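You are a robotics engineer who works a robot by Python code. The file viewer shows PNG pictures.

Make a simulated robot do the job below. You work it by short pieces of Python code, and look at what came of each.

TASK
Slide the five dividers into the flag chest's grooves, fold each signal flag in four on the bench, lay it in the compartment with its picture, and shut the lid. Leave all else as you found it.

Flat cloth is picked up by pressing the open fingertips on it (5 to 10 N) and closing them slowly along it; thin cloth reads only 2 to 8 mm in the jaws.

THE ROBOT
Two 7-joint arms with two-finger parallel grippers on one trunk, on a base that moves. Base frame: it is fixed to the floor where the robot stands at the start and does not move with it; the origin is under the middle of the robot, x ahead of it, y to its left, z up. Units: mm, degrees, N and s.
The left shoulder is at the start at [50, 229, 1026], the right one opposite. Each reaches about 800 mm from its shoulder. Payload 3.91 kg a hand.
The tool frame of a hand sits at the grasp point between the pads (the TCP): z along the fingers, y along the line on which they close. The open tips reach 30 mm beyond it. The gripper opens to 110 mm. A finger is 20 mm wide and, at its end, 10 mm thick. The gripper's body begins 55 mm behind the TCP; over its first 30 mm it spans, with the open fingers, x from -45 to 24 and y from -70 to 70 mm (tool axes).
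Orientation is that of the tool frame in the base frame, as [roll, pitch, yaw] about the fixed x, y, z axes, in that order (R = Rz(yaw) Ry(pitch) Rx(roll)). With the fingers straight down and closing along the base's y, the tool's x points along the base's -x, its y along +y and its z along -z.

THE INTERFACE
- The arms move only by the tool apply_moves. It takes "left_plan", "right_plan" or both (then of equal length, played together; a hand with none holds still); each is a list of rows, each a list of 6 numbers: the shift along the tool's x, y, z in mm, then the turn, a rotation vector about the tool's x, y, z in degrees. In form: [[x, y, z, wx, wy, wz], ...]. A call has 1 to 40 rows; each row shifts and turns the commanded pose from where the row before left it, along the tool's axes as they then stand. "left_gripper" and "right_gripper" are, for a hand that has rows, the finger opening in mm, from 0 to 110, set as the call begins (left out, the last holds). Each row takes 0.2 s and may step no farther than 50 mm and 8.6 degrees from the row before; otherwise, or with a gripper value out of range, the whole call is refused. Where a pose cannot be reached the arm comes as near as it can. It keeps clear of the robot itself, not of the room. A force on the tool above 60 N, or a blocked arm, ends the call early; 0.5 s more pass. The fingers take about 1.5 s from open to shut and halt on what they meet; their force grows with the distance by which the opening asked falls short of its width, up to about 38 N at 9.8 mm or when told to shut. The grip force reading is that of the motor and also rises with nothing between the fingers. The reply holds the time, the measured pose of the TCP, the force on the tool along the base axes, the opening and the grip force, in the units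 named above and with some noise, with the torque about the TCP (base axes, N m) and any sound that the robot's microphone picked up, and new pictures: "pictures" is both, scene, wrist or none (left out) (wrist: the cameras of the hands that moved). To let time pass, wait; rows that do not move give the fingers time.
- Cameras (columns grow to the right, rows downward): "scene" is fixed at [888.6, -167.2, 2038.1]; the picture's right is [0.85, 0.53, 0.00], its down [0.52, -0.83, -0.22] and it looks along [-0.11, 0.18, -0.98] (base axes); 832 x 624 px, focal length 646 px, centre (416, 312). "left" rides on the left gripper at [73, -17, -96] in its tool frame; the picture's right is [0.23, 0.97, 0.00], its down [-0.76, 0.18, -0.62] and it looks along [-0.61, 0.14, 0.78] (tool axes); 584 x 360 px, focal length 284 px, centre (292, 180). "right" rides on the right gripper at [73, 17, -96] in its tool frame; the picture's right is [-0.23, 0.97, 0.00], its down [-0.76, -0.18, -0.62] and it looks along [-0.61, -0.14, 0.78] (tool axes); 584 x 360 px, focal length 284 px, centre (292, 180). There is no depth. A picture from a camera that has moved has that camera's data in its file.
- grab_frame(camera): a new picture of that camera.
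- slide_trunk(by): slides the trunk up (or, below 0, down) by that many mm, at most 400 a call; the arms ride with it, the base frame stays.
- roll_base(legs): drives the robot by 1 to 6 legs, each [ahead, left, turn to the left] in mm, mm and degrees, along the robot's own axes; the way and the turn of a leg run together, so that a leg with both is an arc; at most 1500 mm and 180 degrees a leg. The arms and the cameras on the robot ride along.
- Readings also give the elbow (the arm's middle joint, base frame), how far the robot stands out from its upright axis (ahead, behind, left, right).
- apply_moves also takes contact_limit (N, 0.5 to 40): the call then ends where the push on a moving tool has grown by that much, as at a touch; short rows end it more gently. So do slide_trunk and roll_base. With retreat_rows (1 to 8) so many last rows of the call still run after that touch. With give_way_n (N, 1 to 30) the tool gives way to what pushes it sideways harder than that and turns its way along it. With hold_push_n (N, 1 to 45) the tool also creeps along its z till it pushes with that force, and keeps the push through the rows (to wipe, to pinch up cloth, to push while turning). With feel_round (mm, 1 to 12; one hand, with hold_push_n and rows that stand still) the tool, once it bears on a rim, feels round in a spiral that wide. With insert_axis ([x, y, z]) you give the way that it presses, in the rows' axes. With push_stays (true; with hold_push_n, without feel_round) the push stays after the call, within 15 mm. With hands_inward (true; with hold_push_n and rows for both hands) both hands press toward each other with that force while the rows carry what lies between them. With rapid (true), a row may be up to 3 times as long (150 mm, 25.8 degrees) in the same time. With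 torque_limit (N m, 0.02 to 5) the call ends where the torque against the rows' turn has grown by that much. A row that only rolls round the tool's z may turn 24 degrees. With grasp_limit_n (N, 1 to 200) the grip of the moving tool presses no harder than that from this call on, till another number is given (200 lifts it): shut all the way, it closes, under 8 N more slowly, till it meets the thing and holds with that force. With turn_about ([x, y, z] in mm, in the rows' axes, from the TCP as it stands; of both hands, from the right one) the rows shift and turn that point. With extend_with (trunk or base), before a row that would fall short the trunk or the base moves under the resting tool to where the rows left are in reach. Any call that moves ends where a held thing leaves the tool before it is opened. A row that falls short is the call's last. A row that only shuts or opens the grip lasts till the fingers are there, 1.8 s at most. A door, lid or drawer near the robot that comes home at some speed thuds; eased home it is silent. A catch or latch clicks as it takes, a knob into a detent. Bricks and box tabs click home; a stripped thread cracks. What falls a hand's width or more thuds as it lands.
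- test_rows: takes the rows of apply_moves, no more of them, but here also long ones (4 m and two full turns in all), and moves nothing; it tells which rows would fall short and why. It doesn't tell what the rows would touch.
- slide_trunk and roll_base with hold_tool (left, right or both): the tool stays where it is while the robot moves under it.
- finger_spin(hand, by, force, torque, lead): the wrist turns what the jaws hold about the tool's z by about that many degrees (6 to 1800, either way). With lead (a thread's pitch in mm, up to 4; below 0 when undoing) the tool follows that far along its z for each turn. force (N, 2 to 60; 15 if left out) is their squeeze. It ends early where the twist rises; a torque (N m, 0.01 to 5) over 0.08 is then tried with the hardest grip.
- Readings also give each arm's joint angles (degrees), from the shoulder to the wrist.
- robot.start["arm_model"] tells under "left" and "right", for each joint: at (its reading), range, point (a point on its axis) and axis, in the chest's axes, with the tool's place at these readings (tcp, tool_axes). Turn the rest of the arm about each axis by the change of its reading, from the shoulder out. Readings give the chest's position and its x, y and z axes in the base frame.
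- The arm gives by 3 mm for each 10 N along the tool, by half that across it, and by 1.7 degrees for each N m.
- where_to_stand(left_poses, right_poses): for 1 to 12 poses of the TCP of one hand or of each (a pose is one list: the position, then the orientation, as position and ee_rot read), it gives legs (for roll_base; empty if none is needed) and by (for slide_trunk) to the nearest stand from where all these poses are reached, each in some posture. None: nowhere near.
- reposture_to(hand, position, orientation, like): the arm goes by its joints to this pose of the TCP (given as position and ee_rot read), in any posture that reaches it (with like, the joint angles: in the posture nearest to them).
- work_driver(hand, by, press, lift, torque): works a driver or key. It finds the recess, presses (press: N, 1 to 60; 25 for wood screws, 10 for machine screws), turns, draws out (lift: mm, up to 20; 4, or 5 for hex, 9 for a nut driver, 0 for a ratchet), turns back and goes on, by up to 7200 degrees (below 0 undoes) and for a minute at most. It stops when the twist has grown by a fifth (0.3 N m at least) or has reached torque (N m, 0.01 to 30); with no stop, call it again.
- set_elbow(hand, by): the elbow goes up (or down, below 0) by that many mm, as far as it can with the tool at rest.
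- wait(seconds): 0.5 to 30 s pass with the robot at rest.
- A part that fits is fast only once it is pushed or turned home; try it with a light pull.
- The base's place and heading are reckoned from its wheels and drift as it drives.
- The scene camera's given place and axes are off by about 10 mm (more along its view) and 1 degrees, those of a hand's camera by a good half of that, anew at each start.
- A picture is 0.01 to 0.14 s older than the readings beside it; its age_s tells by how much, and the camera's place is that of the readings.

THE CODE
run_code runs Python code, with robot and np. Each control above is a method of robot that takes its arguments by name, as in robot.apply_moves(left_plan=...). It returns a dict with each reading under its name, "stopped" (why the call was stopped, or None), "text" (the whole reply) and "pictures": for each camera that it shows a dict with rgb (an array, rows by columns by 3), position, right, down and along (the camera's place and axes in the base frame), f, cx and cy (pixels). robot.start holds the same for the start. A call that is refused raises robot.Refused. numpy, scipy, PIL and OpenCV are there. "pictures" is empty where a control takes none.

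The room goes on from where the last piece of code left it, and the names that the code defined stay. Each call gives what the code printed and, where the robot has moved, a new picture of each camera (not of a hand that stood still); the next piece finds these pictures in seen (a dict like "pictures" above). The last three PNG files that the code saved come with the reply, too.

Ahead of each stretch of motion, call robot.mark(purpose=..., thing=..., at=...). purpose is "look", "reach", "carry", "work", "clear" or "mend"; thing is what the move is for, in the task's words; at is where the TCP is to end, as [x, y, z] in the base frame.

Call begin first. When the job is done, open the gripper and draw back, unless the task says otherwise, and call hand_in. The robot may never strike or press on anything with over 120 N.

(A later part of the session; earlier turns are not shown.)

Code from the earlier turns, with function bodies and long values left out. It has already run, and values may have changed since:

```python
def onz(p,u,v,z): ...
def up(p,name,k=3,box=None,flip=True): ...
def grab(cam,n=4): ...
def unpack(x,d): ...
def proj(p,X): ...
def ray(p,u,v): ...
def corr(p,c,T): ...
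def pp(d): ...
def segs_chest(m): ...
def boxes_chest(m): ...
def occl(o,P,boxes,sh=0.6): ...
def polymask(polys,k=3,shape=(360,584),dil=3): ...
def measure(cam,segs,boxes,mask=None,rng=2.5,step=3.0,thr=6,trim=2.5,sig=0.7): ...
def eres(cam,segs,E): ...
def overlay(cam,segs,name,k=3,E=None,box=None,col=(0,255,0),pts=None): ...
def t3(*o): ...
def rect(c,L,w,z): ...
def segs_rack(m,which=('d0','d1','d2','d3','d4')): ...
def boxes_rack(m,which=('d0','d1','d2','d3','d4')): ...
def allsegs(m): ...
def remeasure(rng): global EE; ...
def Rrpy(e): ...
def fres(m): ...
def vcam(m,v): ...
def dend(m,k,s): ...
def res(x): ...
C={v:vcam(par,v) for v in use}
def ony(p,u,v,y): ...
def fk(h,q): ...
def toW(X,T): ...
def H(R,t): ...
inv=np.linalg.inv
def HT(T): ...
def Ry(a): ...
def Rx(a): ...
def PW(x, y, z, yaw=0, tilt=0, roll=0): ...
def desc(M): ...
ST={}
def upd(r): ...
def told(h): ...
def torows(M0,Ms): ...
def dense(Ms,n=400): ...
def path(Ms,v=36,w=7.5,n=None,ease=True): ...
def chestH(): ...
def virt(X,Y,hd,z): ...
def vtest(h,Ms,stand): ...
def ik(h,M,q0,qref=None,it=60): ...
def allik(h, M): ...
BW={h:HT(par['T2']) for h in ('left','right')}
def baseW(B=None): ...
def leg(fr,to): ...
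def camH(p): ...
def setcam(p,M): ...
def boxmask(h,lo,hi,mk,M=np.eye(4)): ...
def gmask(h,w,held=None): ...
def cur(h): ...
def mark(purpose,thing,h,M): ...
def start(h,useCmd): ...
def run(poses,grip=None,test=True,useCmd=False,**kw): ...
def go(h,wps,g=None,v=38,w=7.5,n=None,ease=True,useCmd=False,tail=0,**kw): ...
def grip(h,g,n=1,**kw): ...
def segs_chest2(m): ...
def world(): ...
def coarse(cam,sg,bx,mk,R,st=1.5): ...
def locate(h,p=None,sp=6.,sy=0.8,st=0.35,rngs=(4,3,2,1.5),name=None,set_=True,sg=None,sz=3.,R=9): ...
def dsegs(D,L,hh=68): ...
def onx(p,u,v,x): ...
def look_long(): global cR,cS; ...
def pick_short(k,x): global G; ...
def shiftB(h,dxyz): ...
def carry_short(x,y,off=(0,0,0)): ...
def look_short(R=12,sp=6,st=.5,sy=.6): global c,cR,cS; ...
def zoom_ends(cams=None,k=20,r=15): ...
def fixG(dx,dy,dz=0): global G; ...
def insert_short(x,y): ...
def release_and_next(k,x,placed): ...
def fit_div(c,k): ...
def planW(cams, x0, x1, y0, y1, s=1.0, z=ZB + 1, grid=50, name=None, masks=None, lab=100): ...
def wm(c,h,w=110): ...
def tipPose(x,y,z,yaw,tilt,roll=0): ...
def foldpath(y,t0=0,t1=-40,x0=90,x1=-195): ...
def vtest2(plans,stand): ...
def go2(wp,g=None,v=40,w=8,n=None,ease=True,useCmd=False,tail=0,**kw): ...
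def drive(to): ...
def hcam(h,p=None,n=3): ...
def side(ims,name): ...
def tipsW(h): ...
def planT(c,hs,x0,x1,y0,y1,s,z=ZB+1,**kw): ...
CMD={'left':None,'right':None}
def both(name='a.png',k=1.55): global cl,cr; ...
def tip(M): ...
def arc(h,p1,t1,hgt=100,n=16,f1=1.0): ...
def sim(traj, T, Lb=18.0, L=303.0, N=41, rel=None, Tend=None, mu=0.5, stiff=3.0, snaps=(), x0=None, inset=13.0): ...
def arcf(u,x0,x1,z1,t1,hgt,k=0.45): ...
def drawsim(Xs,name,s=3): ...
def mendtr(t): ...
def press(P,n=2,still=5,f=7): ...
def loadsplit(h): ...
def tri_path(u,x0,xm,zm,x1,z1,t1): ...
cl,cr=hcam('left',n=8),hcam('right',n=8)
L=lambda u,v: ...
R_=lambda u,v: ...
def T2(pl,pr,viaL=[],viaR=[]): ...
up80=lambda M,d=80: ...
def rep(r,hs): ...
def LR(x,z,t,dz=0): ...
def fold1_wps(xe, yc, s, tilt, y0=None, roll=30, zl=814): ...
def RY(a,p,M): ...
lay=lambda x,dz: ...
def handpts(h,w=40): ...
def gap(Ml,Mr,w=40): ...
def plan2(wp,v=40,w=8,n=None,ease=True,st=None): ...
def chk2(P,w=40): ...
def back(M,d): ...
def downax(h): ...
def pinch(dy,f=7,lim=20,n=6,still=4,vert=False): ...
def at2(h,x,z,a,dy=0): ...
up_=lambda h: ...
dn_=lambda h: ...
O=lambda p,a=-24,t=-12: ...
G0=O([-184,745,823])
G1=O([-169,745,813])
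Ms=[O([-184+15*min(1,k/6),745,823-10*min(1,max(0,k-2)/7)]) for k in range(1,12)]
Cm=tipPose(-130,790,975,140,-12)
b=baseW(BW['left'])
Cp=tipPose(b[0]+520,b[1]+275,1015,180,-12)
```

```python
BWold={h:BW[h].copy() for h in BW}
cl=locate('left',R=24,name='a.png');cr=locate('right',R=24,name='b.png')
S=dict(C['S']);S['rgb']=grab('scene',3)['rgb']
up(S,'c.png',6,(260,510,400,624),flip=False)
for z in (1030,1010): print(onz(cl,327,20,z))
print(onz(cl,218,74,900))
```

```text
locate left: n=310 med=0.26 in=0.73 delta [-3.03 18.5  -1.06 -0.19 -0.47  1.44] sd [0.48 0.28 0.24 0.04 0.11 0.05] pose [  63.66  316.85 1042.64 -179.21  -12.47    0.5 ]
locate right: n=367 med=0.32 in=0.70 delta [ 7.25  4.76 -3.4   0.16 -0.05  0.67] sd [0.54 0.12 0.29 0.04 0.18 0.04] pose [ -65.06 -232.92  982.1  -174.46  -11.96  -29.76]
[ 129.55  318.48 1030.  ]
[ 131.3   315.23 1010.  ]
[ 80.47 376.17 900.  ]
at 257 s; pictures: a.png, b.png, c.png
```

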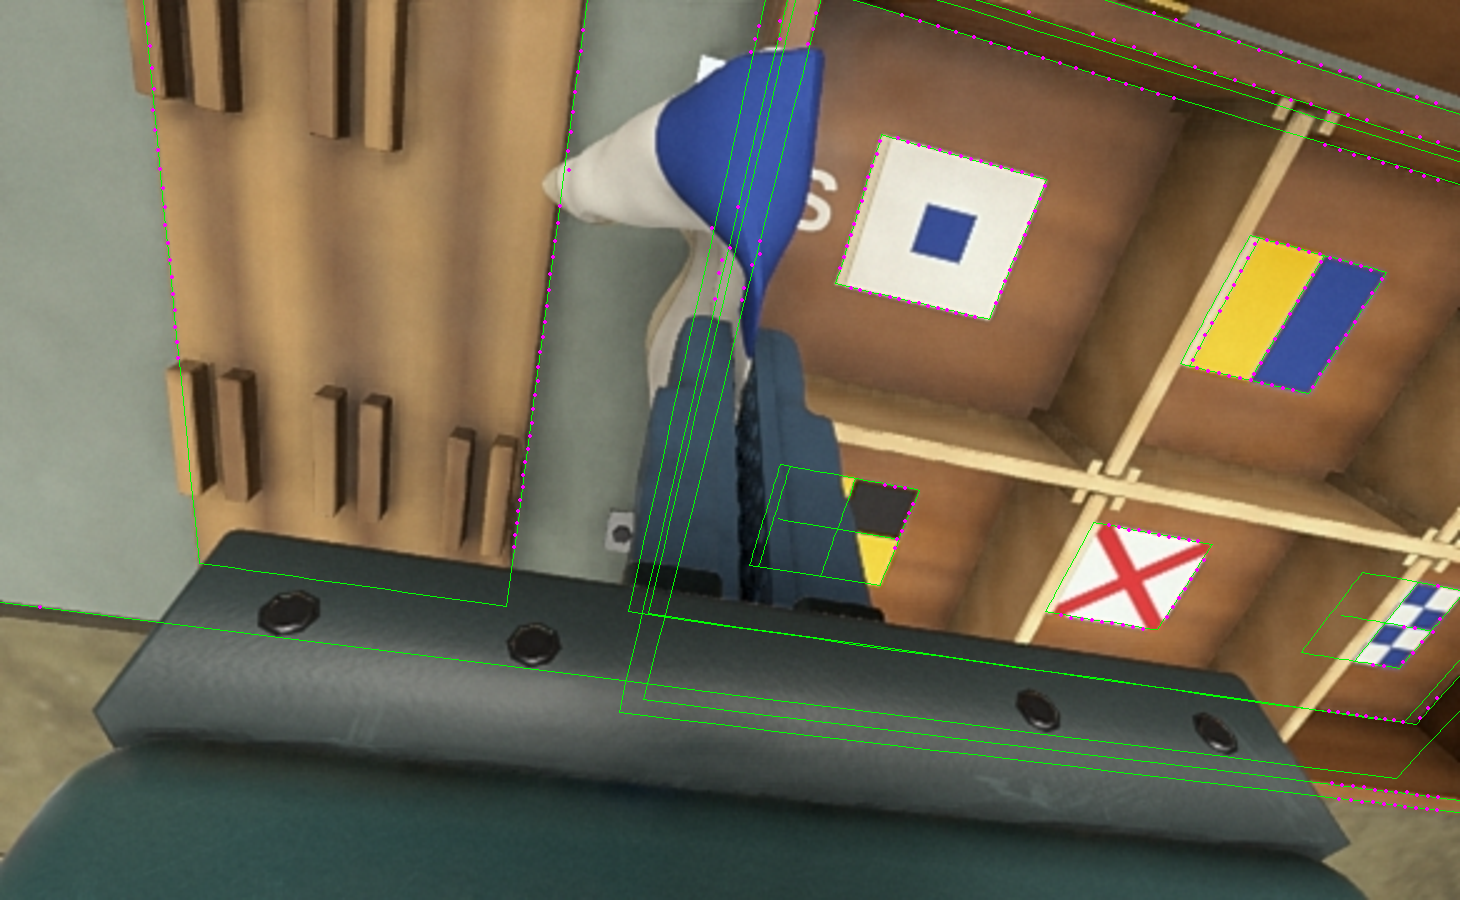

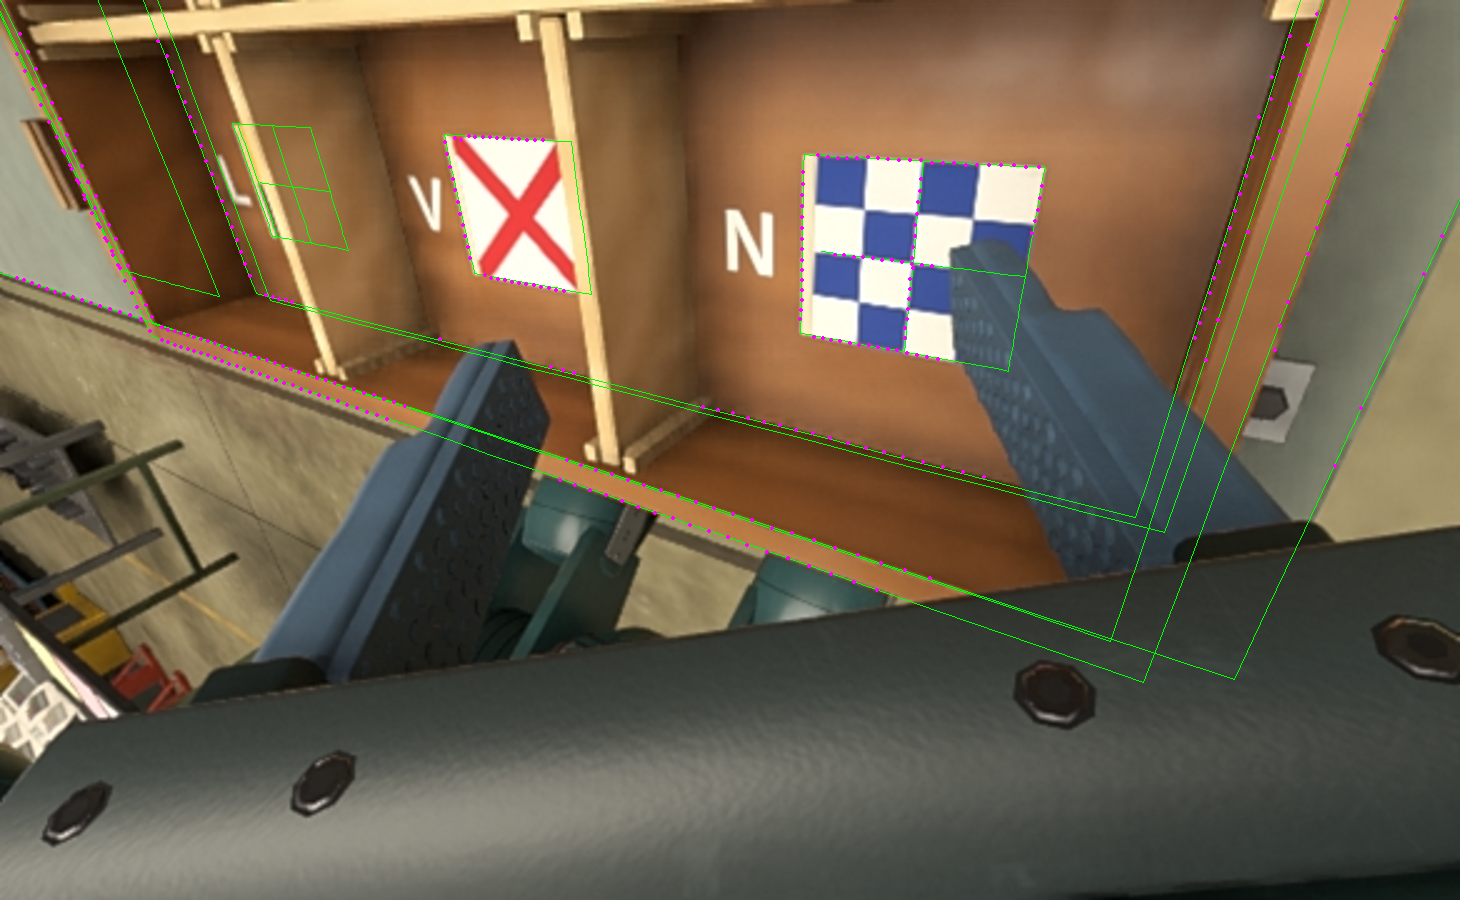

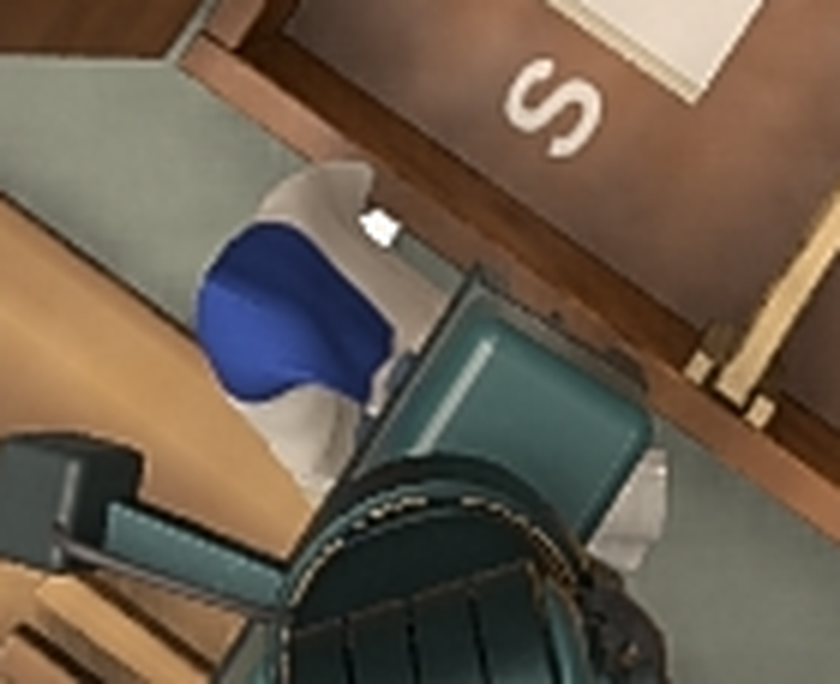

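```python
def laywps(X,Yrim,s=-1,t=-12):
    # Yrim: inner face of the wall that the flag trails over; s: the way it is laid
    return [tipPose(X,Yrim+s*d,z,180,t,s*r) for d,z,r in ((-16,988,0),(32,954,3),(82,905,8),(117,860,12),(139,826,15))]
W_=laywps(89,297)
mark('carry','signal flag S','left',W_[-1])
go('left',W_,v=22)
both('a.png')
```

```text
left [ 82.96 151.74 854.73 179.78 -12.07 -14.71] tip [ 89.1 159.3 826.4] F [0.2 0.5 1.1] w 3.1 g 19.5 q [74, 20, -88, 83, -122, 93, 63] elb [-114.  357. 1063.]
t 260.7 chest z 1147.5 stopped: None []
at 261 s; pictures: scene, left, a.png
```

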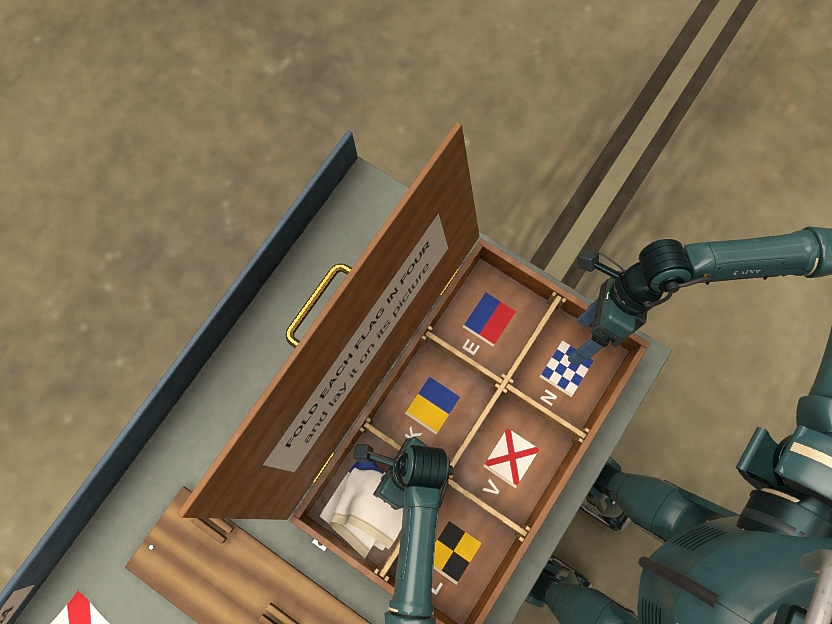

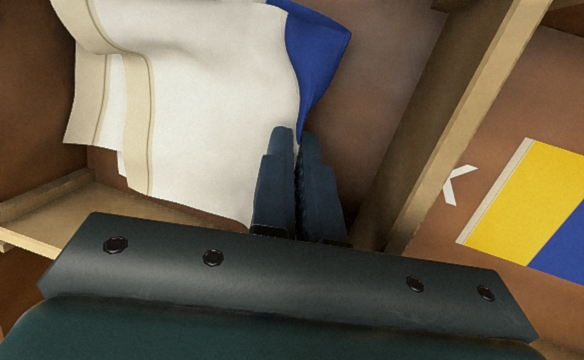

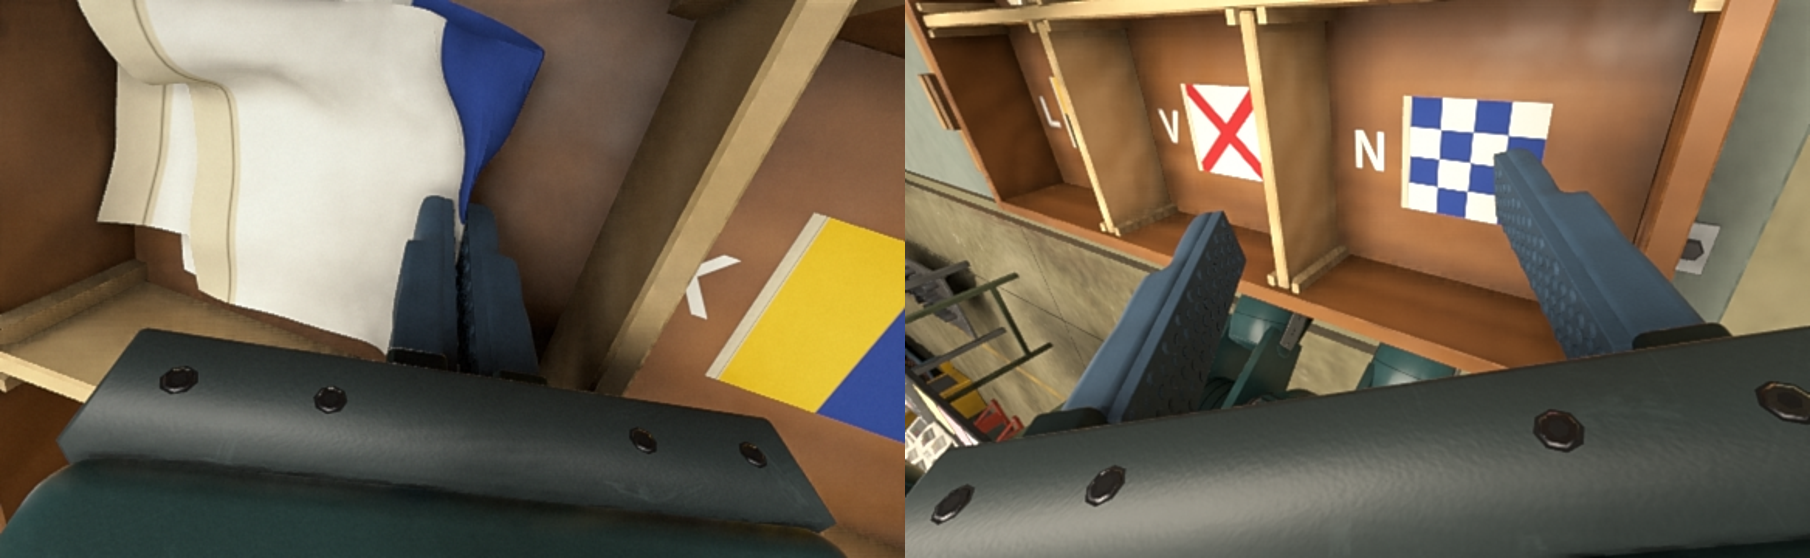

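```python
E_=tipPose(89,147,824,180,-12,-12)
mark('carry','signal flag S','left',E_)
go('left',[E_],n=2,ease=False)
Up=tipPose(-10,215,1000,180,-12,0)
mark('clear','signal flag S','left',Up)
run({'left':[tipPose(89,147,824+d,180,-12,-11) for d in (1,5,14)]+path([tipPose(89,147,838,180,-12,-11),tipPose(85,152,890,180,-12,-6),tipPose(55,175,950,180,-12,-2),Up],v=36)},{'left':26})
both('a.png')
S['rgb']=grab('scene',3)['rgb'];up(S,'c.png',6,(280,410,460,590),flip=False)
```

```text
left [  83.29  139.38  853.47 -179.62  -11.97  -12.41] tip [ 89.3 145.9 824.8] F [0.1 1.2 4.6] w 3.1 g 20.0 q [74, 20, -87, 82, -121, 92, 64] elb [-113.  353. 1061.]
t 261.5 chest z 1147.5 stopped: None []
left [ -16.28  216.02 1027.51  179.78  -12.17   -0.11] tip [-10.  216.1 998.2] F [0.4 0.4 0.1] w 25.8 g 0.1 q [84, 46, -69, 117, -98, 102, 66] elb [-176.  478. 1126.]
t 264.2 chest z 1146.7 stopped: None []
at 264 s; pictures: scene, left, a.png, c.png
```

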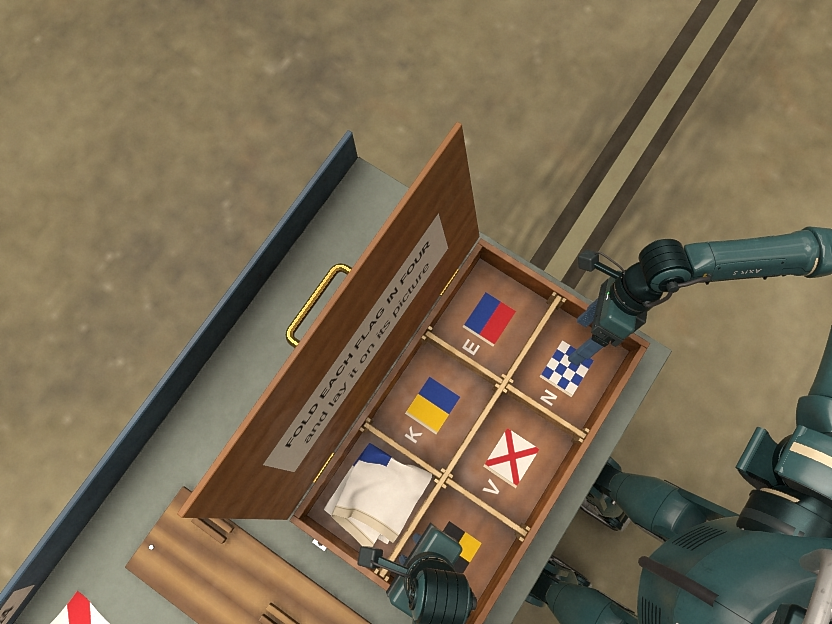

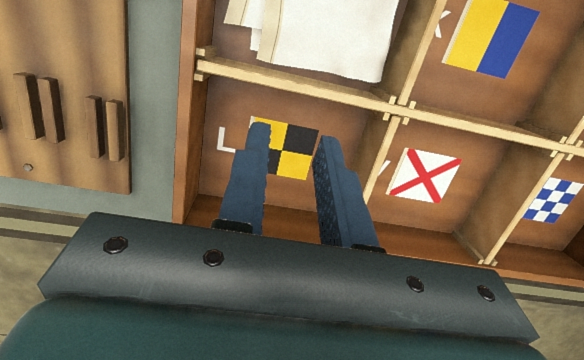

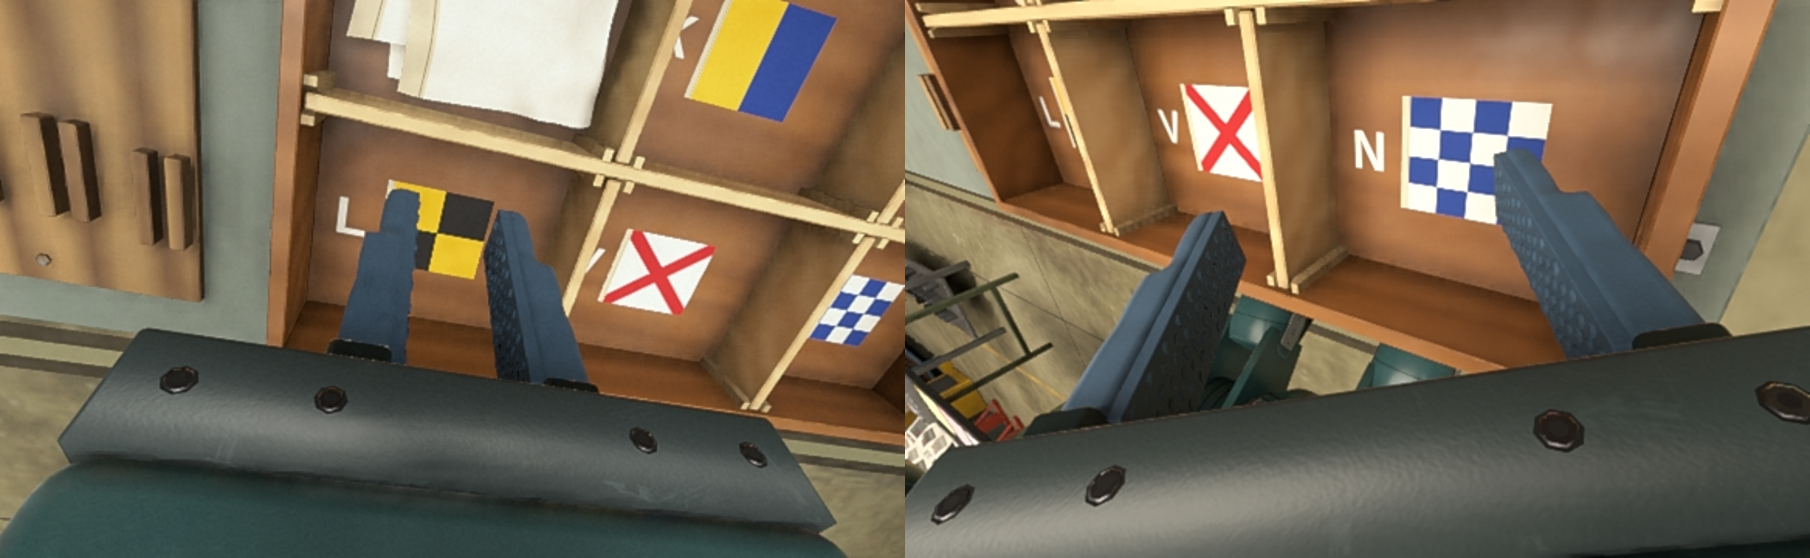

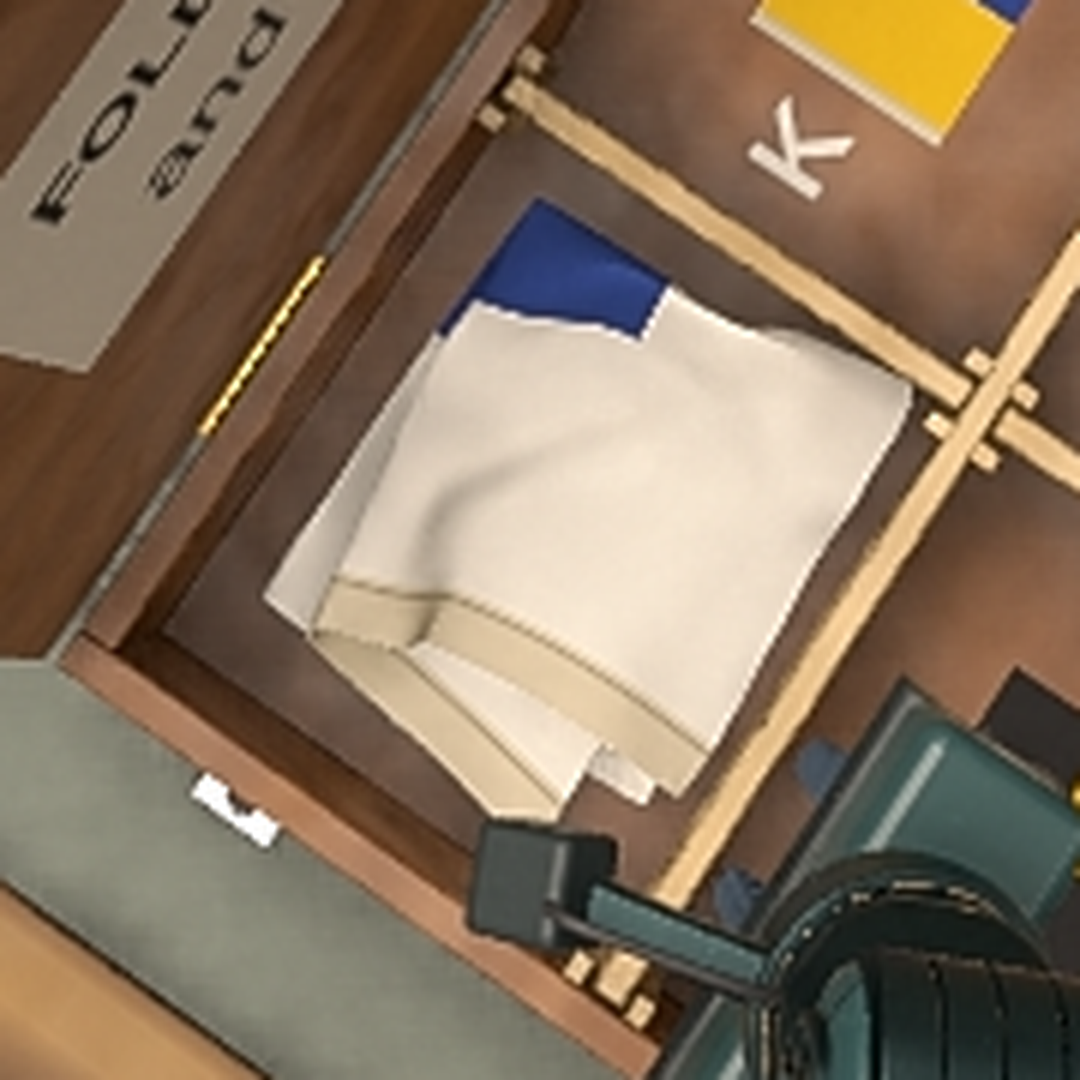

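```python
print(baseW(BW['left']),baseW())
mark('reach','signal flag N','left',[-40,1260,1027])
r=drive((-478,1075,0))
print(baseW(BW['left']),desc(cur('left')),desc(cur('right')))
both('a.png')
side([planW([c],-260,260,860,1300,1.7,z=798,grid=20,lab=100) for c in (cl,cr)],'b.png')
```

```text
[-435.83   29.18    0.75] [-445.51   35.72   -0.03]
leg [ -32.7 1039.3    0. ] -> [-484.03 1094.36   -0.73] stopped None []
[-488.59 1087.2     0.05] [ -66.39 1265.52 1023.38  178.68  -12.07   -0.02] [-110.15  819.1   985.29 -175.56  -11.96  -29.66]
at 274 s; pictures: scene, right, left, a.png, b.png
```

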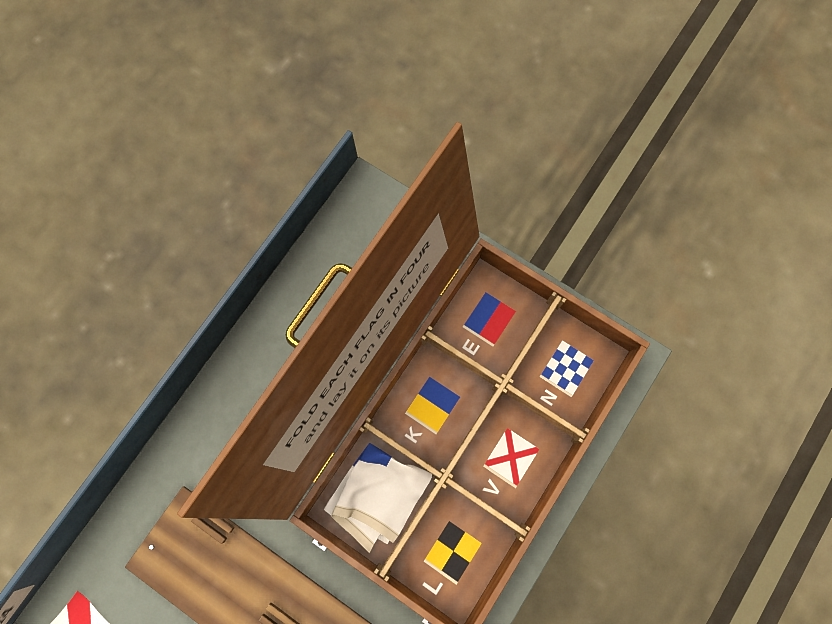

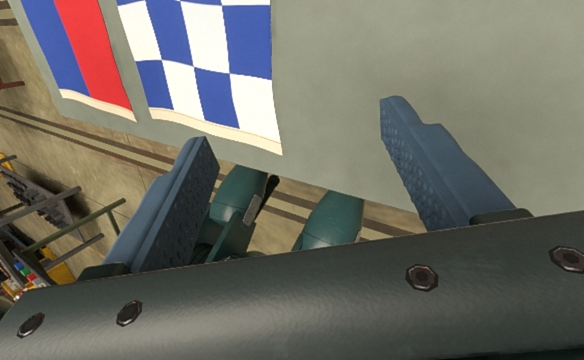

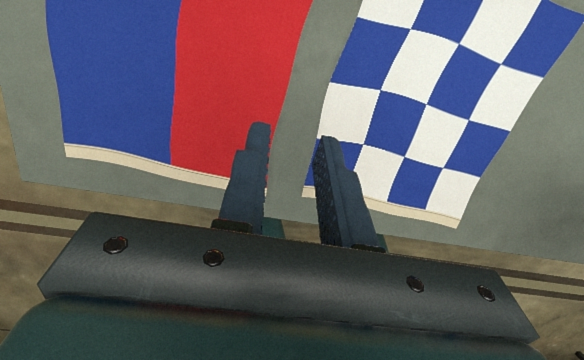

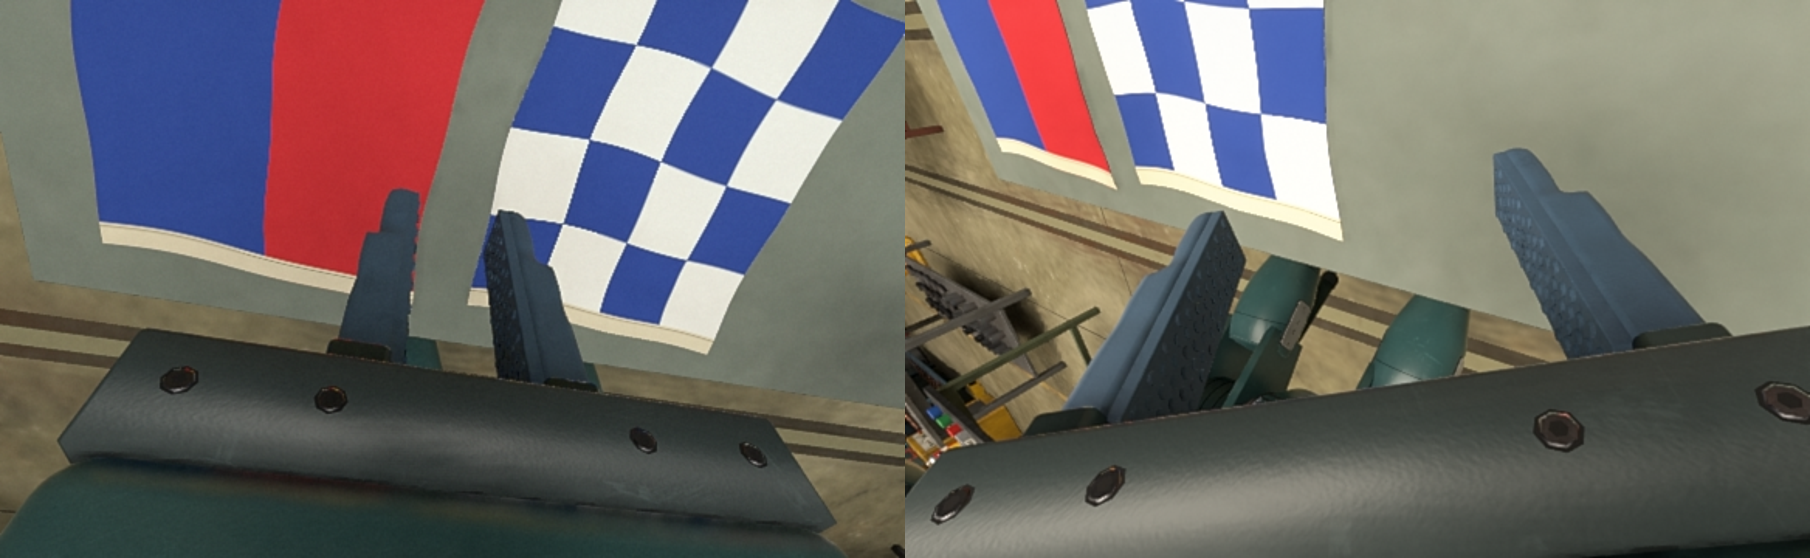

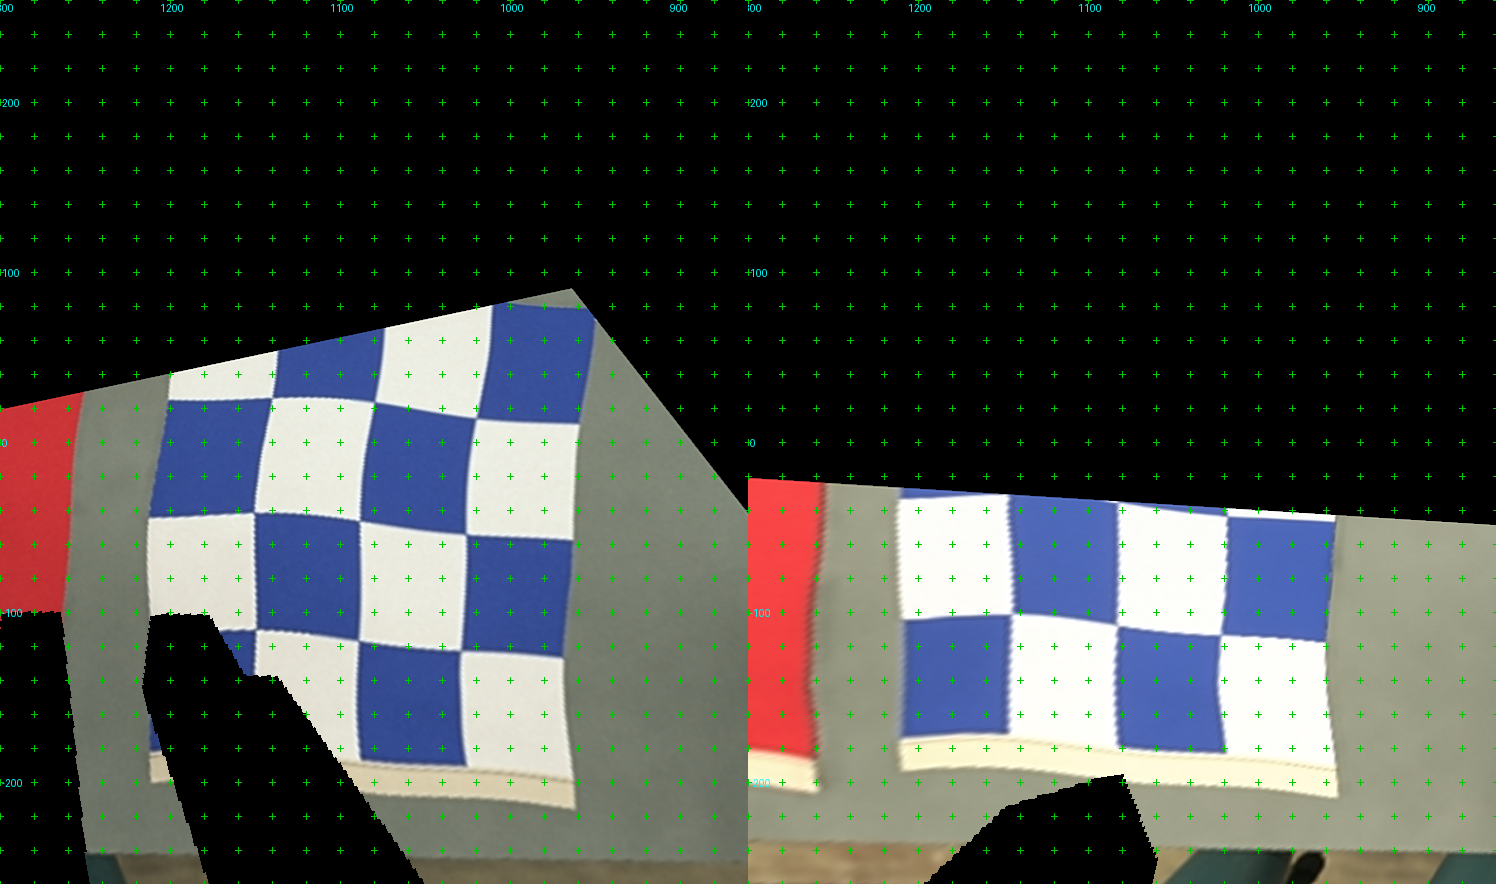

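```python
print(np.round(BWold['left'],4),np.round(BWold['right'],4))
odoS=None
def relfix(B,odo): # part of B that is not planar, in the robot's own axes
    M=B@HT(odo);a=np.degrees(np.arctan2(M[1,0],M[0,0]));return inv(HT((M[0,3],M[1,3],a)))@M
print(ST['robot x, y, heading'])
```

```text
[[ -0.99   0.11   0.   955.18]
 [ -0.11  -0.99   0.    24.01]
 [  0.     0.     1.     0.  ]
 [  0.     0.     0.     1.  ]] [[ -0.99   0.11   0.   953.18]
 [ -0.11  -0.99   0.    29.71]
 [  0.     0.     1.     0.  ]
 [  0.     0.     0.     1.  ]]
[1308.7, -1207.9, 172.5]
at 274 s; pictures: none, as the robot has not moved
```

```python
def setstand(X,Y,hd):
    BW['right']=HT((X,Y,hd))@inv(HT(ST['robot x, y, heading']));BW['left']=H(np.eye(3),[2,-5.7,0])@BW['right'];CMD['left']=CMD['right']=None
setstand(-482,1094,-0.5)
def pre1(yc,xn=-186,xf=78):
    Lp=tipPose(xn,yc,872,180,0);Rp=tipPose(xf,yc,885,180,0)
    P=plan2({'left':[Lp],'right':[Rp]},v=44)
    chk2(P);return P
P=pre1(1080)
mark('reach','signal flag N','left',P['left'][-1])
run(P,{'left':40,'right':40})
both('a.png')
side([planW([c],-260,160,900,1260,2.1,z=800,grid=20,lab=40) for c in (cl,cr)],'b.png')
```

```text
gaps [298, 241, 181, 122, 80, 74, 50, 83, 102]
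every row is in reach
left [-186.34 1079.52  901.2   179.7    -0.      0.  ] tip [-186.3 1079.5  871.2] F [0.1 0.2 0. ] w 39.8 g 0.1 q [74, 15, -87, 119, -104, 97, 103] elb [-136. 1375. 1062.]
right [  77.69 1079.9   914.6   180.      0.2     0.  ] tip [  77.6 1079.9  884.6] F [-0.2 -0.2 -0.1] w 39.8 g 0.1 q [90, 3, -100, 55, -83, 82, 50] elb [-126.  863. 1145.]
t 275.9 chest z 1146.5 stopped: None []
at 276 s; pictures: scene, right, left, a.png, b.png
```

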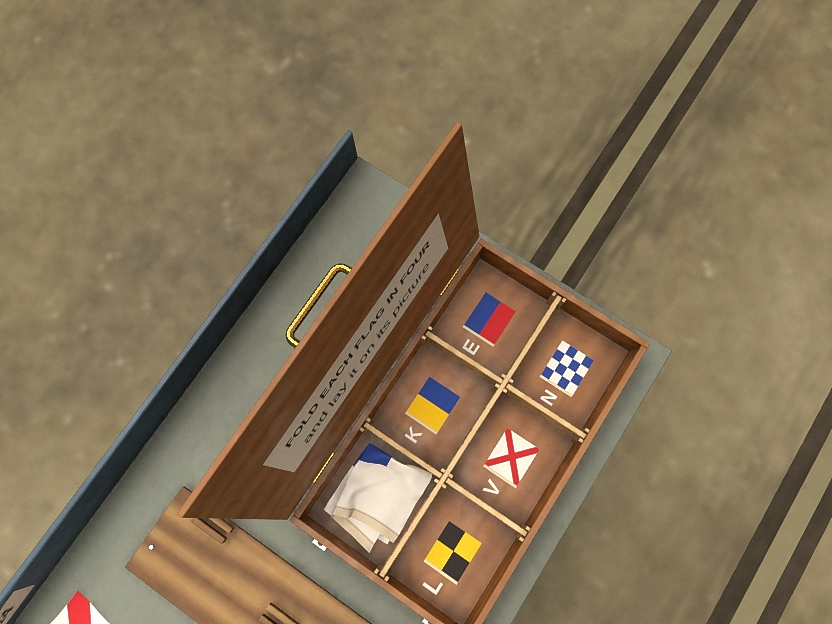

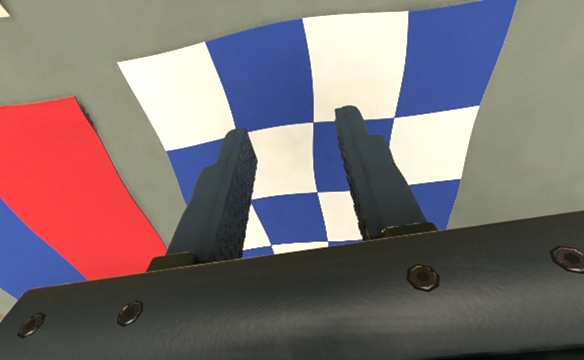

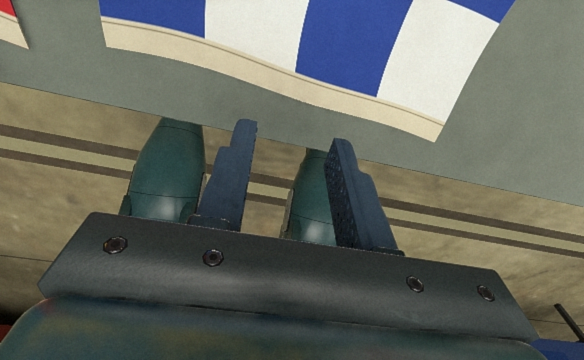

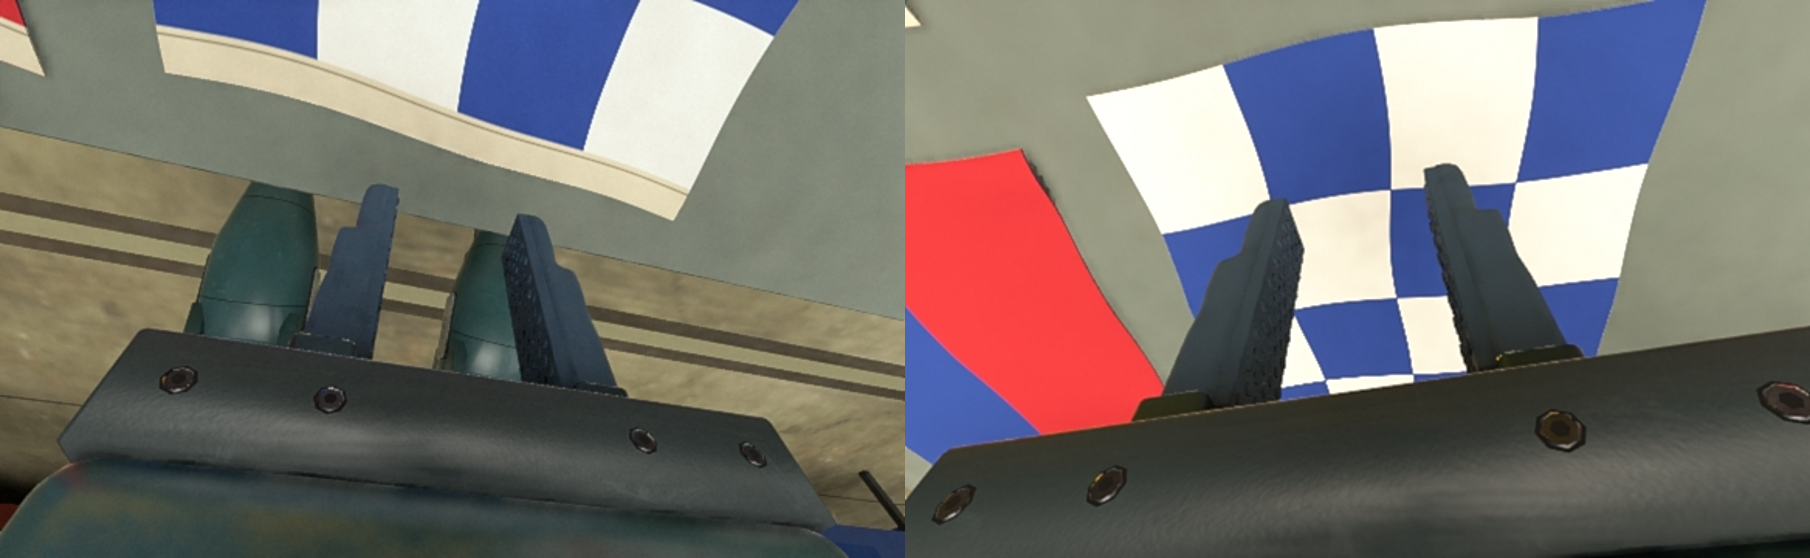

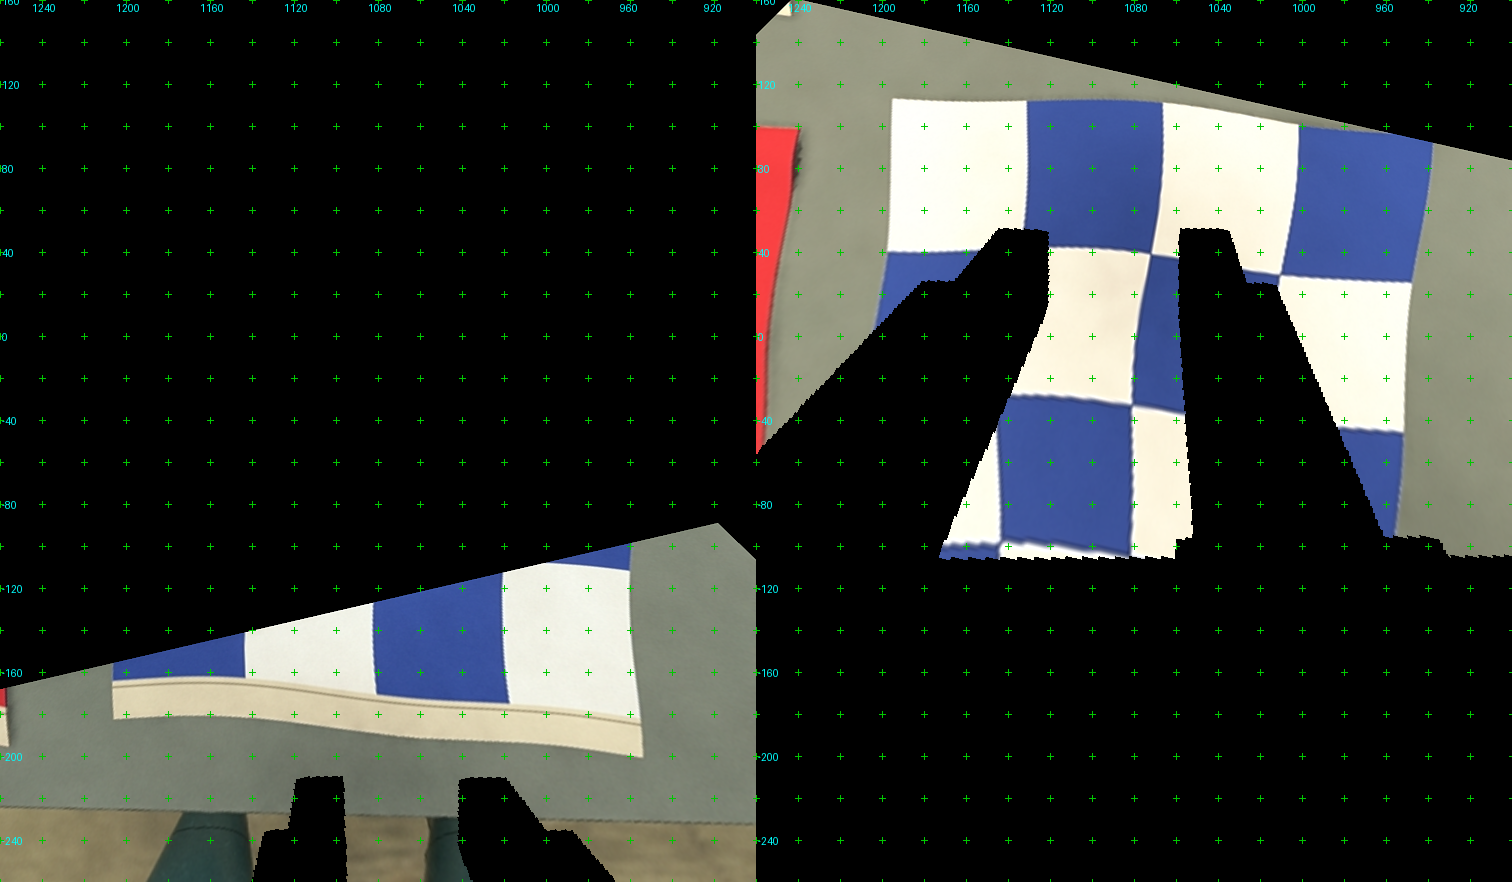

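```python
def pinch1(near,far,yaw=180):
    P={'left':tipPose(near[0],near[1],802.5,yaw,0),'right':tipPose(far[0],far[1],805,yaw,0)}
    go2({h:[H(np.eye(3),[0,0,22])@P[h],H(np.eye(3),[0,0,6])@P[h]] for h in P},v=30)
    press(P,n=2,still=3)
    pinch({'left':0,'right':0},n=1,still=3)
mark('reach','signal flag N','left',[-177,1093,832])
pinch1((-177,1093),(99,1079),177.2)
both('a.png')
```

```text
left [-176.11 1093.88  838.8   177.5     0.1     0.1 ] tip [-176.2 1093.8  808.8] F [0.1 0.1 0.2] w 39.8 g 0.0 q [68, 19, -93, 116, -113, 90, 96] elb [-149. 1393. 1035.]
right [ 100.05 1078.32  840.8   177.2    -0.1     0.  ] tip [ 100.1 1078.3  810.8] F [-0.2 -0.1  0. ] w 39.8 g 0.0 q [82, -3, -102, 39, -86, 76, 44] elb [-131.  899. 1100.]
t 277.0 chest z 1146.5 stopped: None []
left [-177.6  1092.89  831.5   177.1    -0.3    -0.3 ] tip [-177.4 1093.   801.5] F [-0.3  1.5  8. ] w 40.1 g 0.4 q [68, 18, -94, 116, -114, 90, 96] elb [-150. 1391. 1031.]
right [  99.41 1079.45  835.4   177.2    -0.4     0.1 ] tip [  99.6 1079.4  805.4] F [0.5 0.3 6.9] w 39.8 g 0.1 q [82, -4, -103, 38, -86, 76, 45] elb [-132.  900. 1097.]
t 278.2 chest z 1146.4 stopped: None []
left [-177.67 1092.58  831.4   177.2    -0.6    -0.1 ] tip [-177.4 1092.6  801.4] F [0.8 0.1 6.4] w 2.7 g 19.7 q [68, 18, -94, 116, -114, 90, 96] elb [-151. 1392. 1031.]
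right [  98.69 1080.37  835.5   177.4    -0.4    -0.3 ] tip [  98.9 1080.5  805.5] F [-0.8  1.3  6.8] w 2.7 g 20.6 q [82, -4, -103, 39, -86, 75, 45] elb [-132.  899. 1097.]
t 280.8 chest z 1146.5 stopped: None []
at 281 s; pictures: scene, right, left, a.png
```

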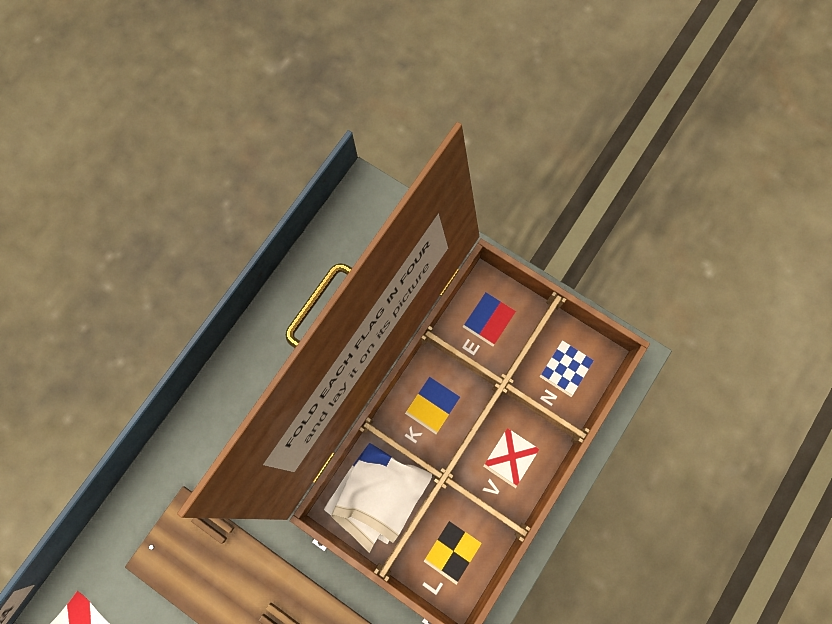

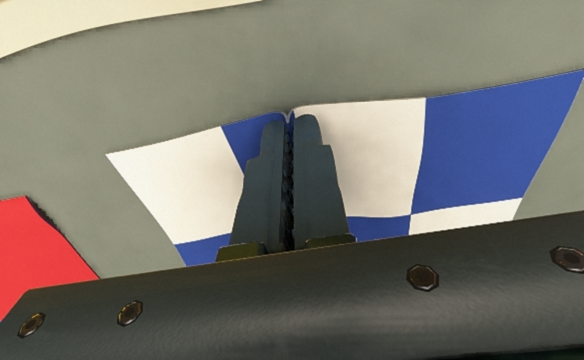

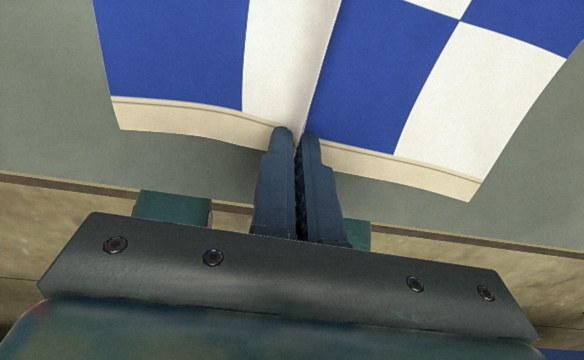

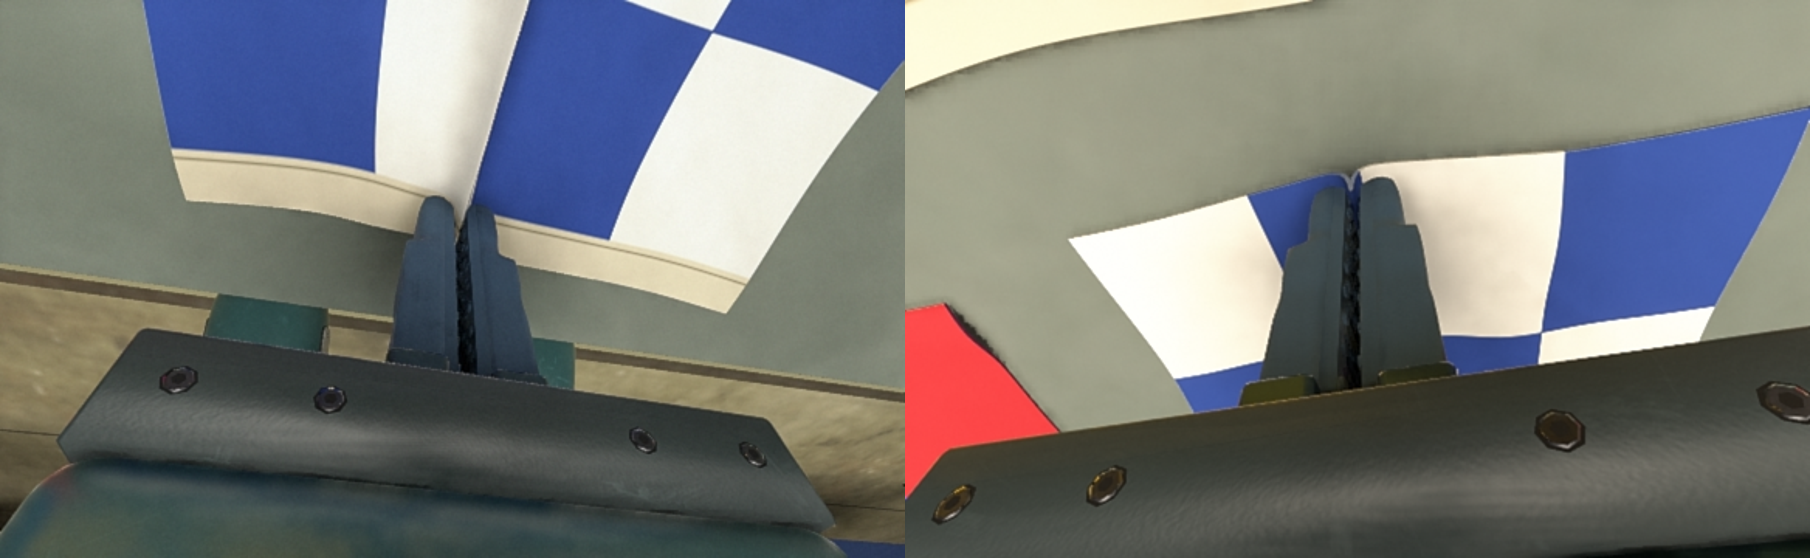

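```python
def fold1(ytop,xn=-188,exe=True,span=None):
    t={h:tip(cur(h)) for h in ('left','right')};yw=desc(cur('left'))[3]%360
    if span is None: span=np.linalg.norm((t['right']-t['left'])[:2])-1
    xs={'left':xn,'right':xn+span};dz={'left':0,'right':2.5};U={};D={}
    for h in t:
        f=lambda k:t[h][:2]*(1-k)+k*np.array([xs[h],ytop])
        U[h]=[tipPose(*f(.12),842+dz[h],yw+.12*(180-yw),0,-1),tipPose(*f(.65),908+dz[h],yw+.65*(180-yw),0,-6),tipPose(*f(1),938+dz[h],180,0,-9)]
        D[h]=[tipPose(xs[h],ytop-48,914+dz[h],180,0,-12),tipPose(xs[h],ytop-112,864+dz[h],180,0,-19),tipPose(xs[h],ytop-168,812+dz[h],180,0,-24)]
    A=plan2(U,v=26);B=plan2(D,v=26,st={h:U[h][-1] for h in U})
    P={h:A[h]+[A[h][-1]]+B[h] for h in A}
    if exe: return run(P)
    chk2(P,4);return P
P=fold1(1150,exe=False)
```

```text
gaps [115, 114, 114, 114, 114, 114, 114, 114, 114, 114, 114, 114, 114, 114, 114, 114, 114, 114, 114]
every row is in reach
at 281 s; pictures: scene
```

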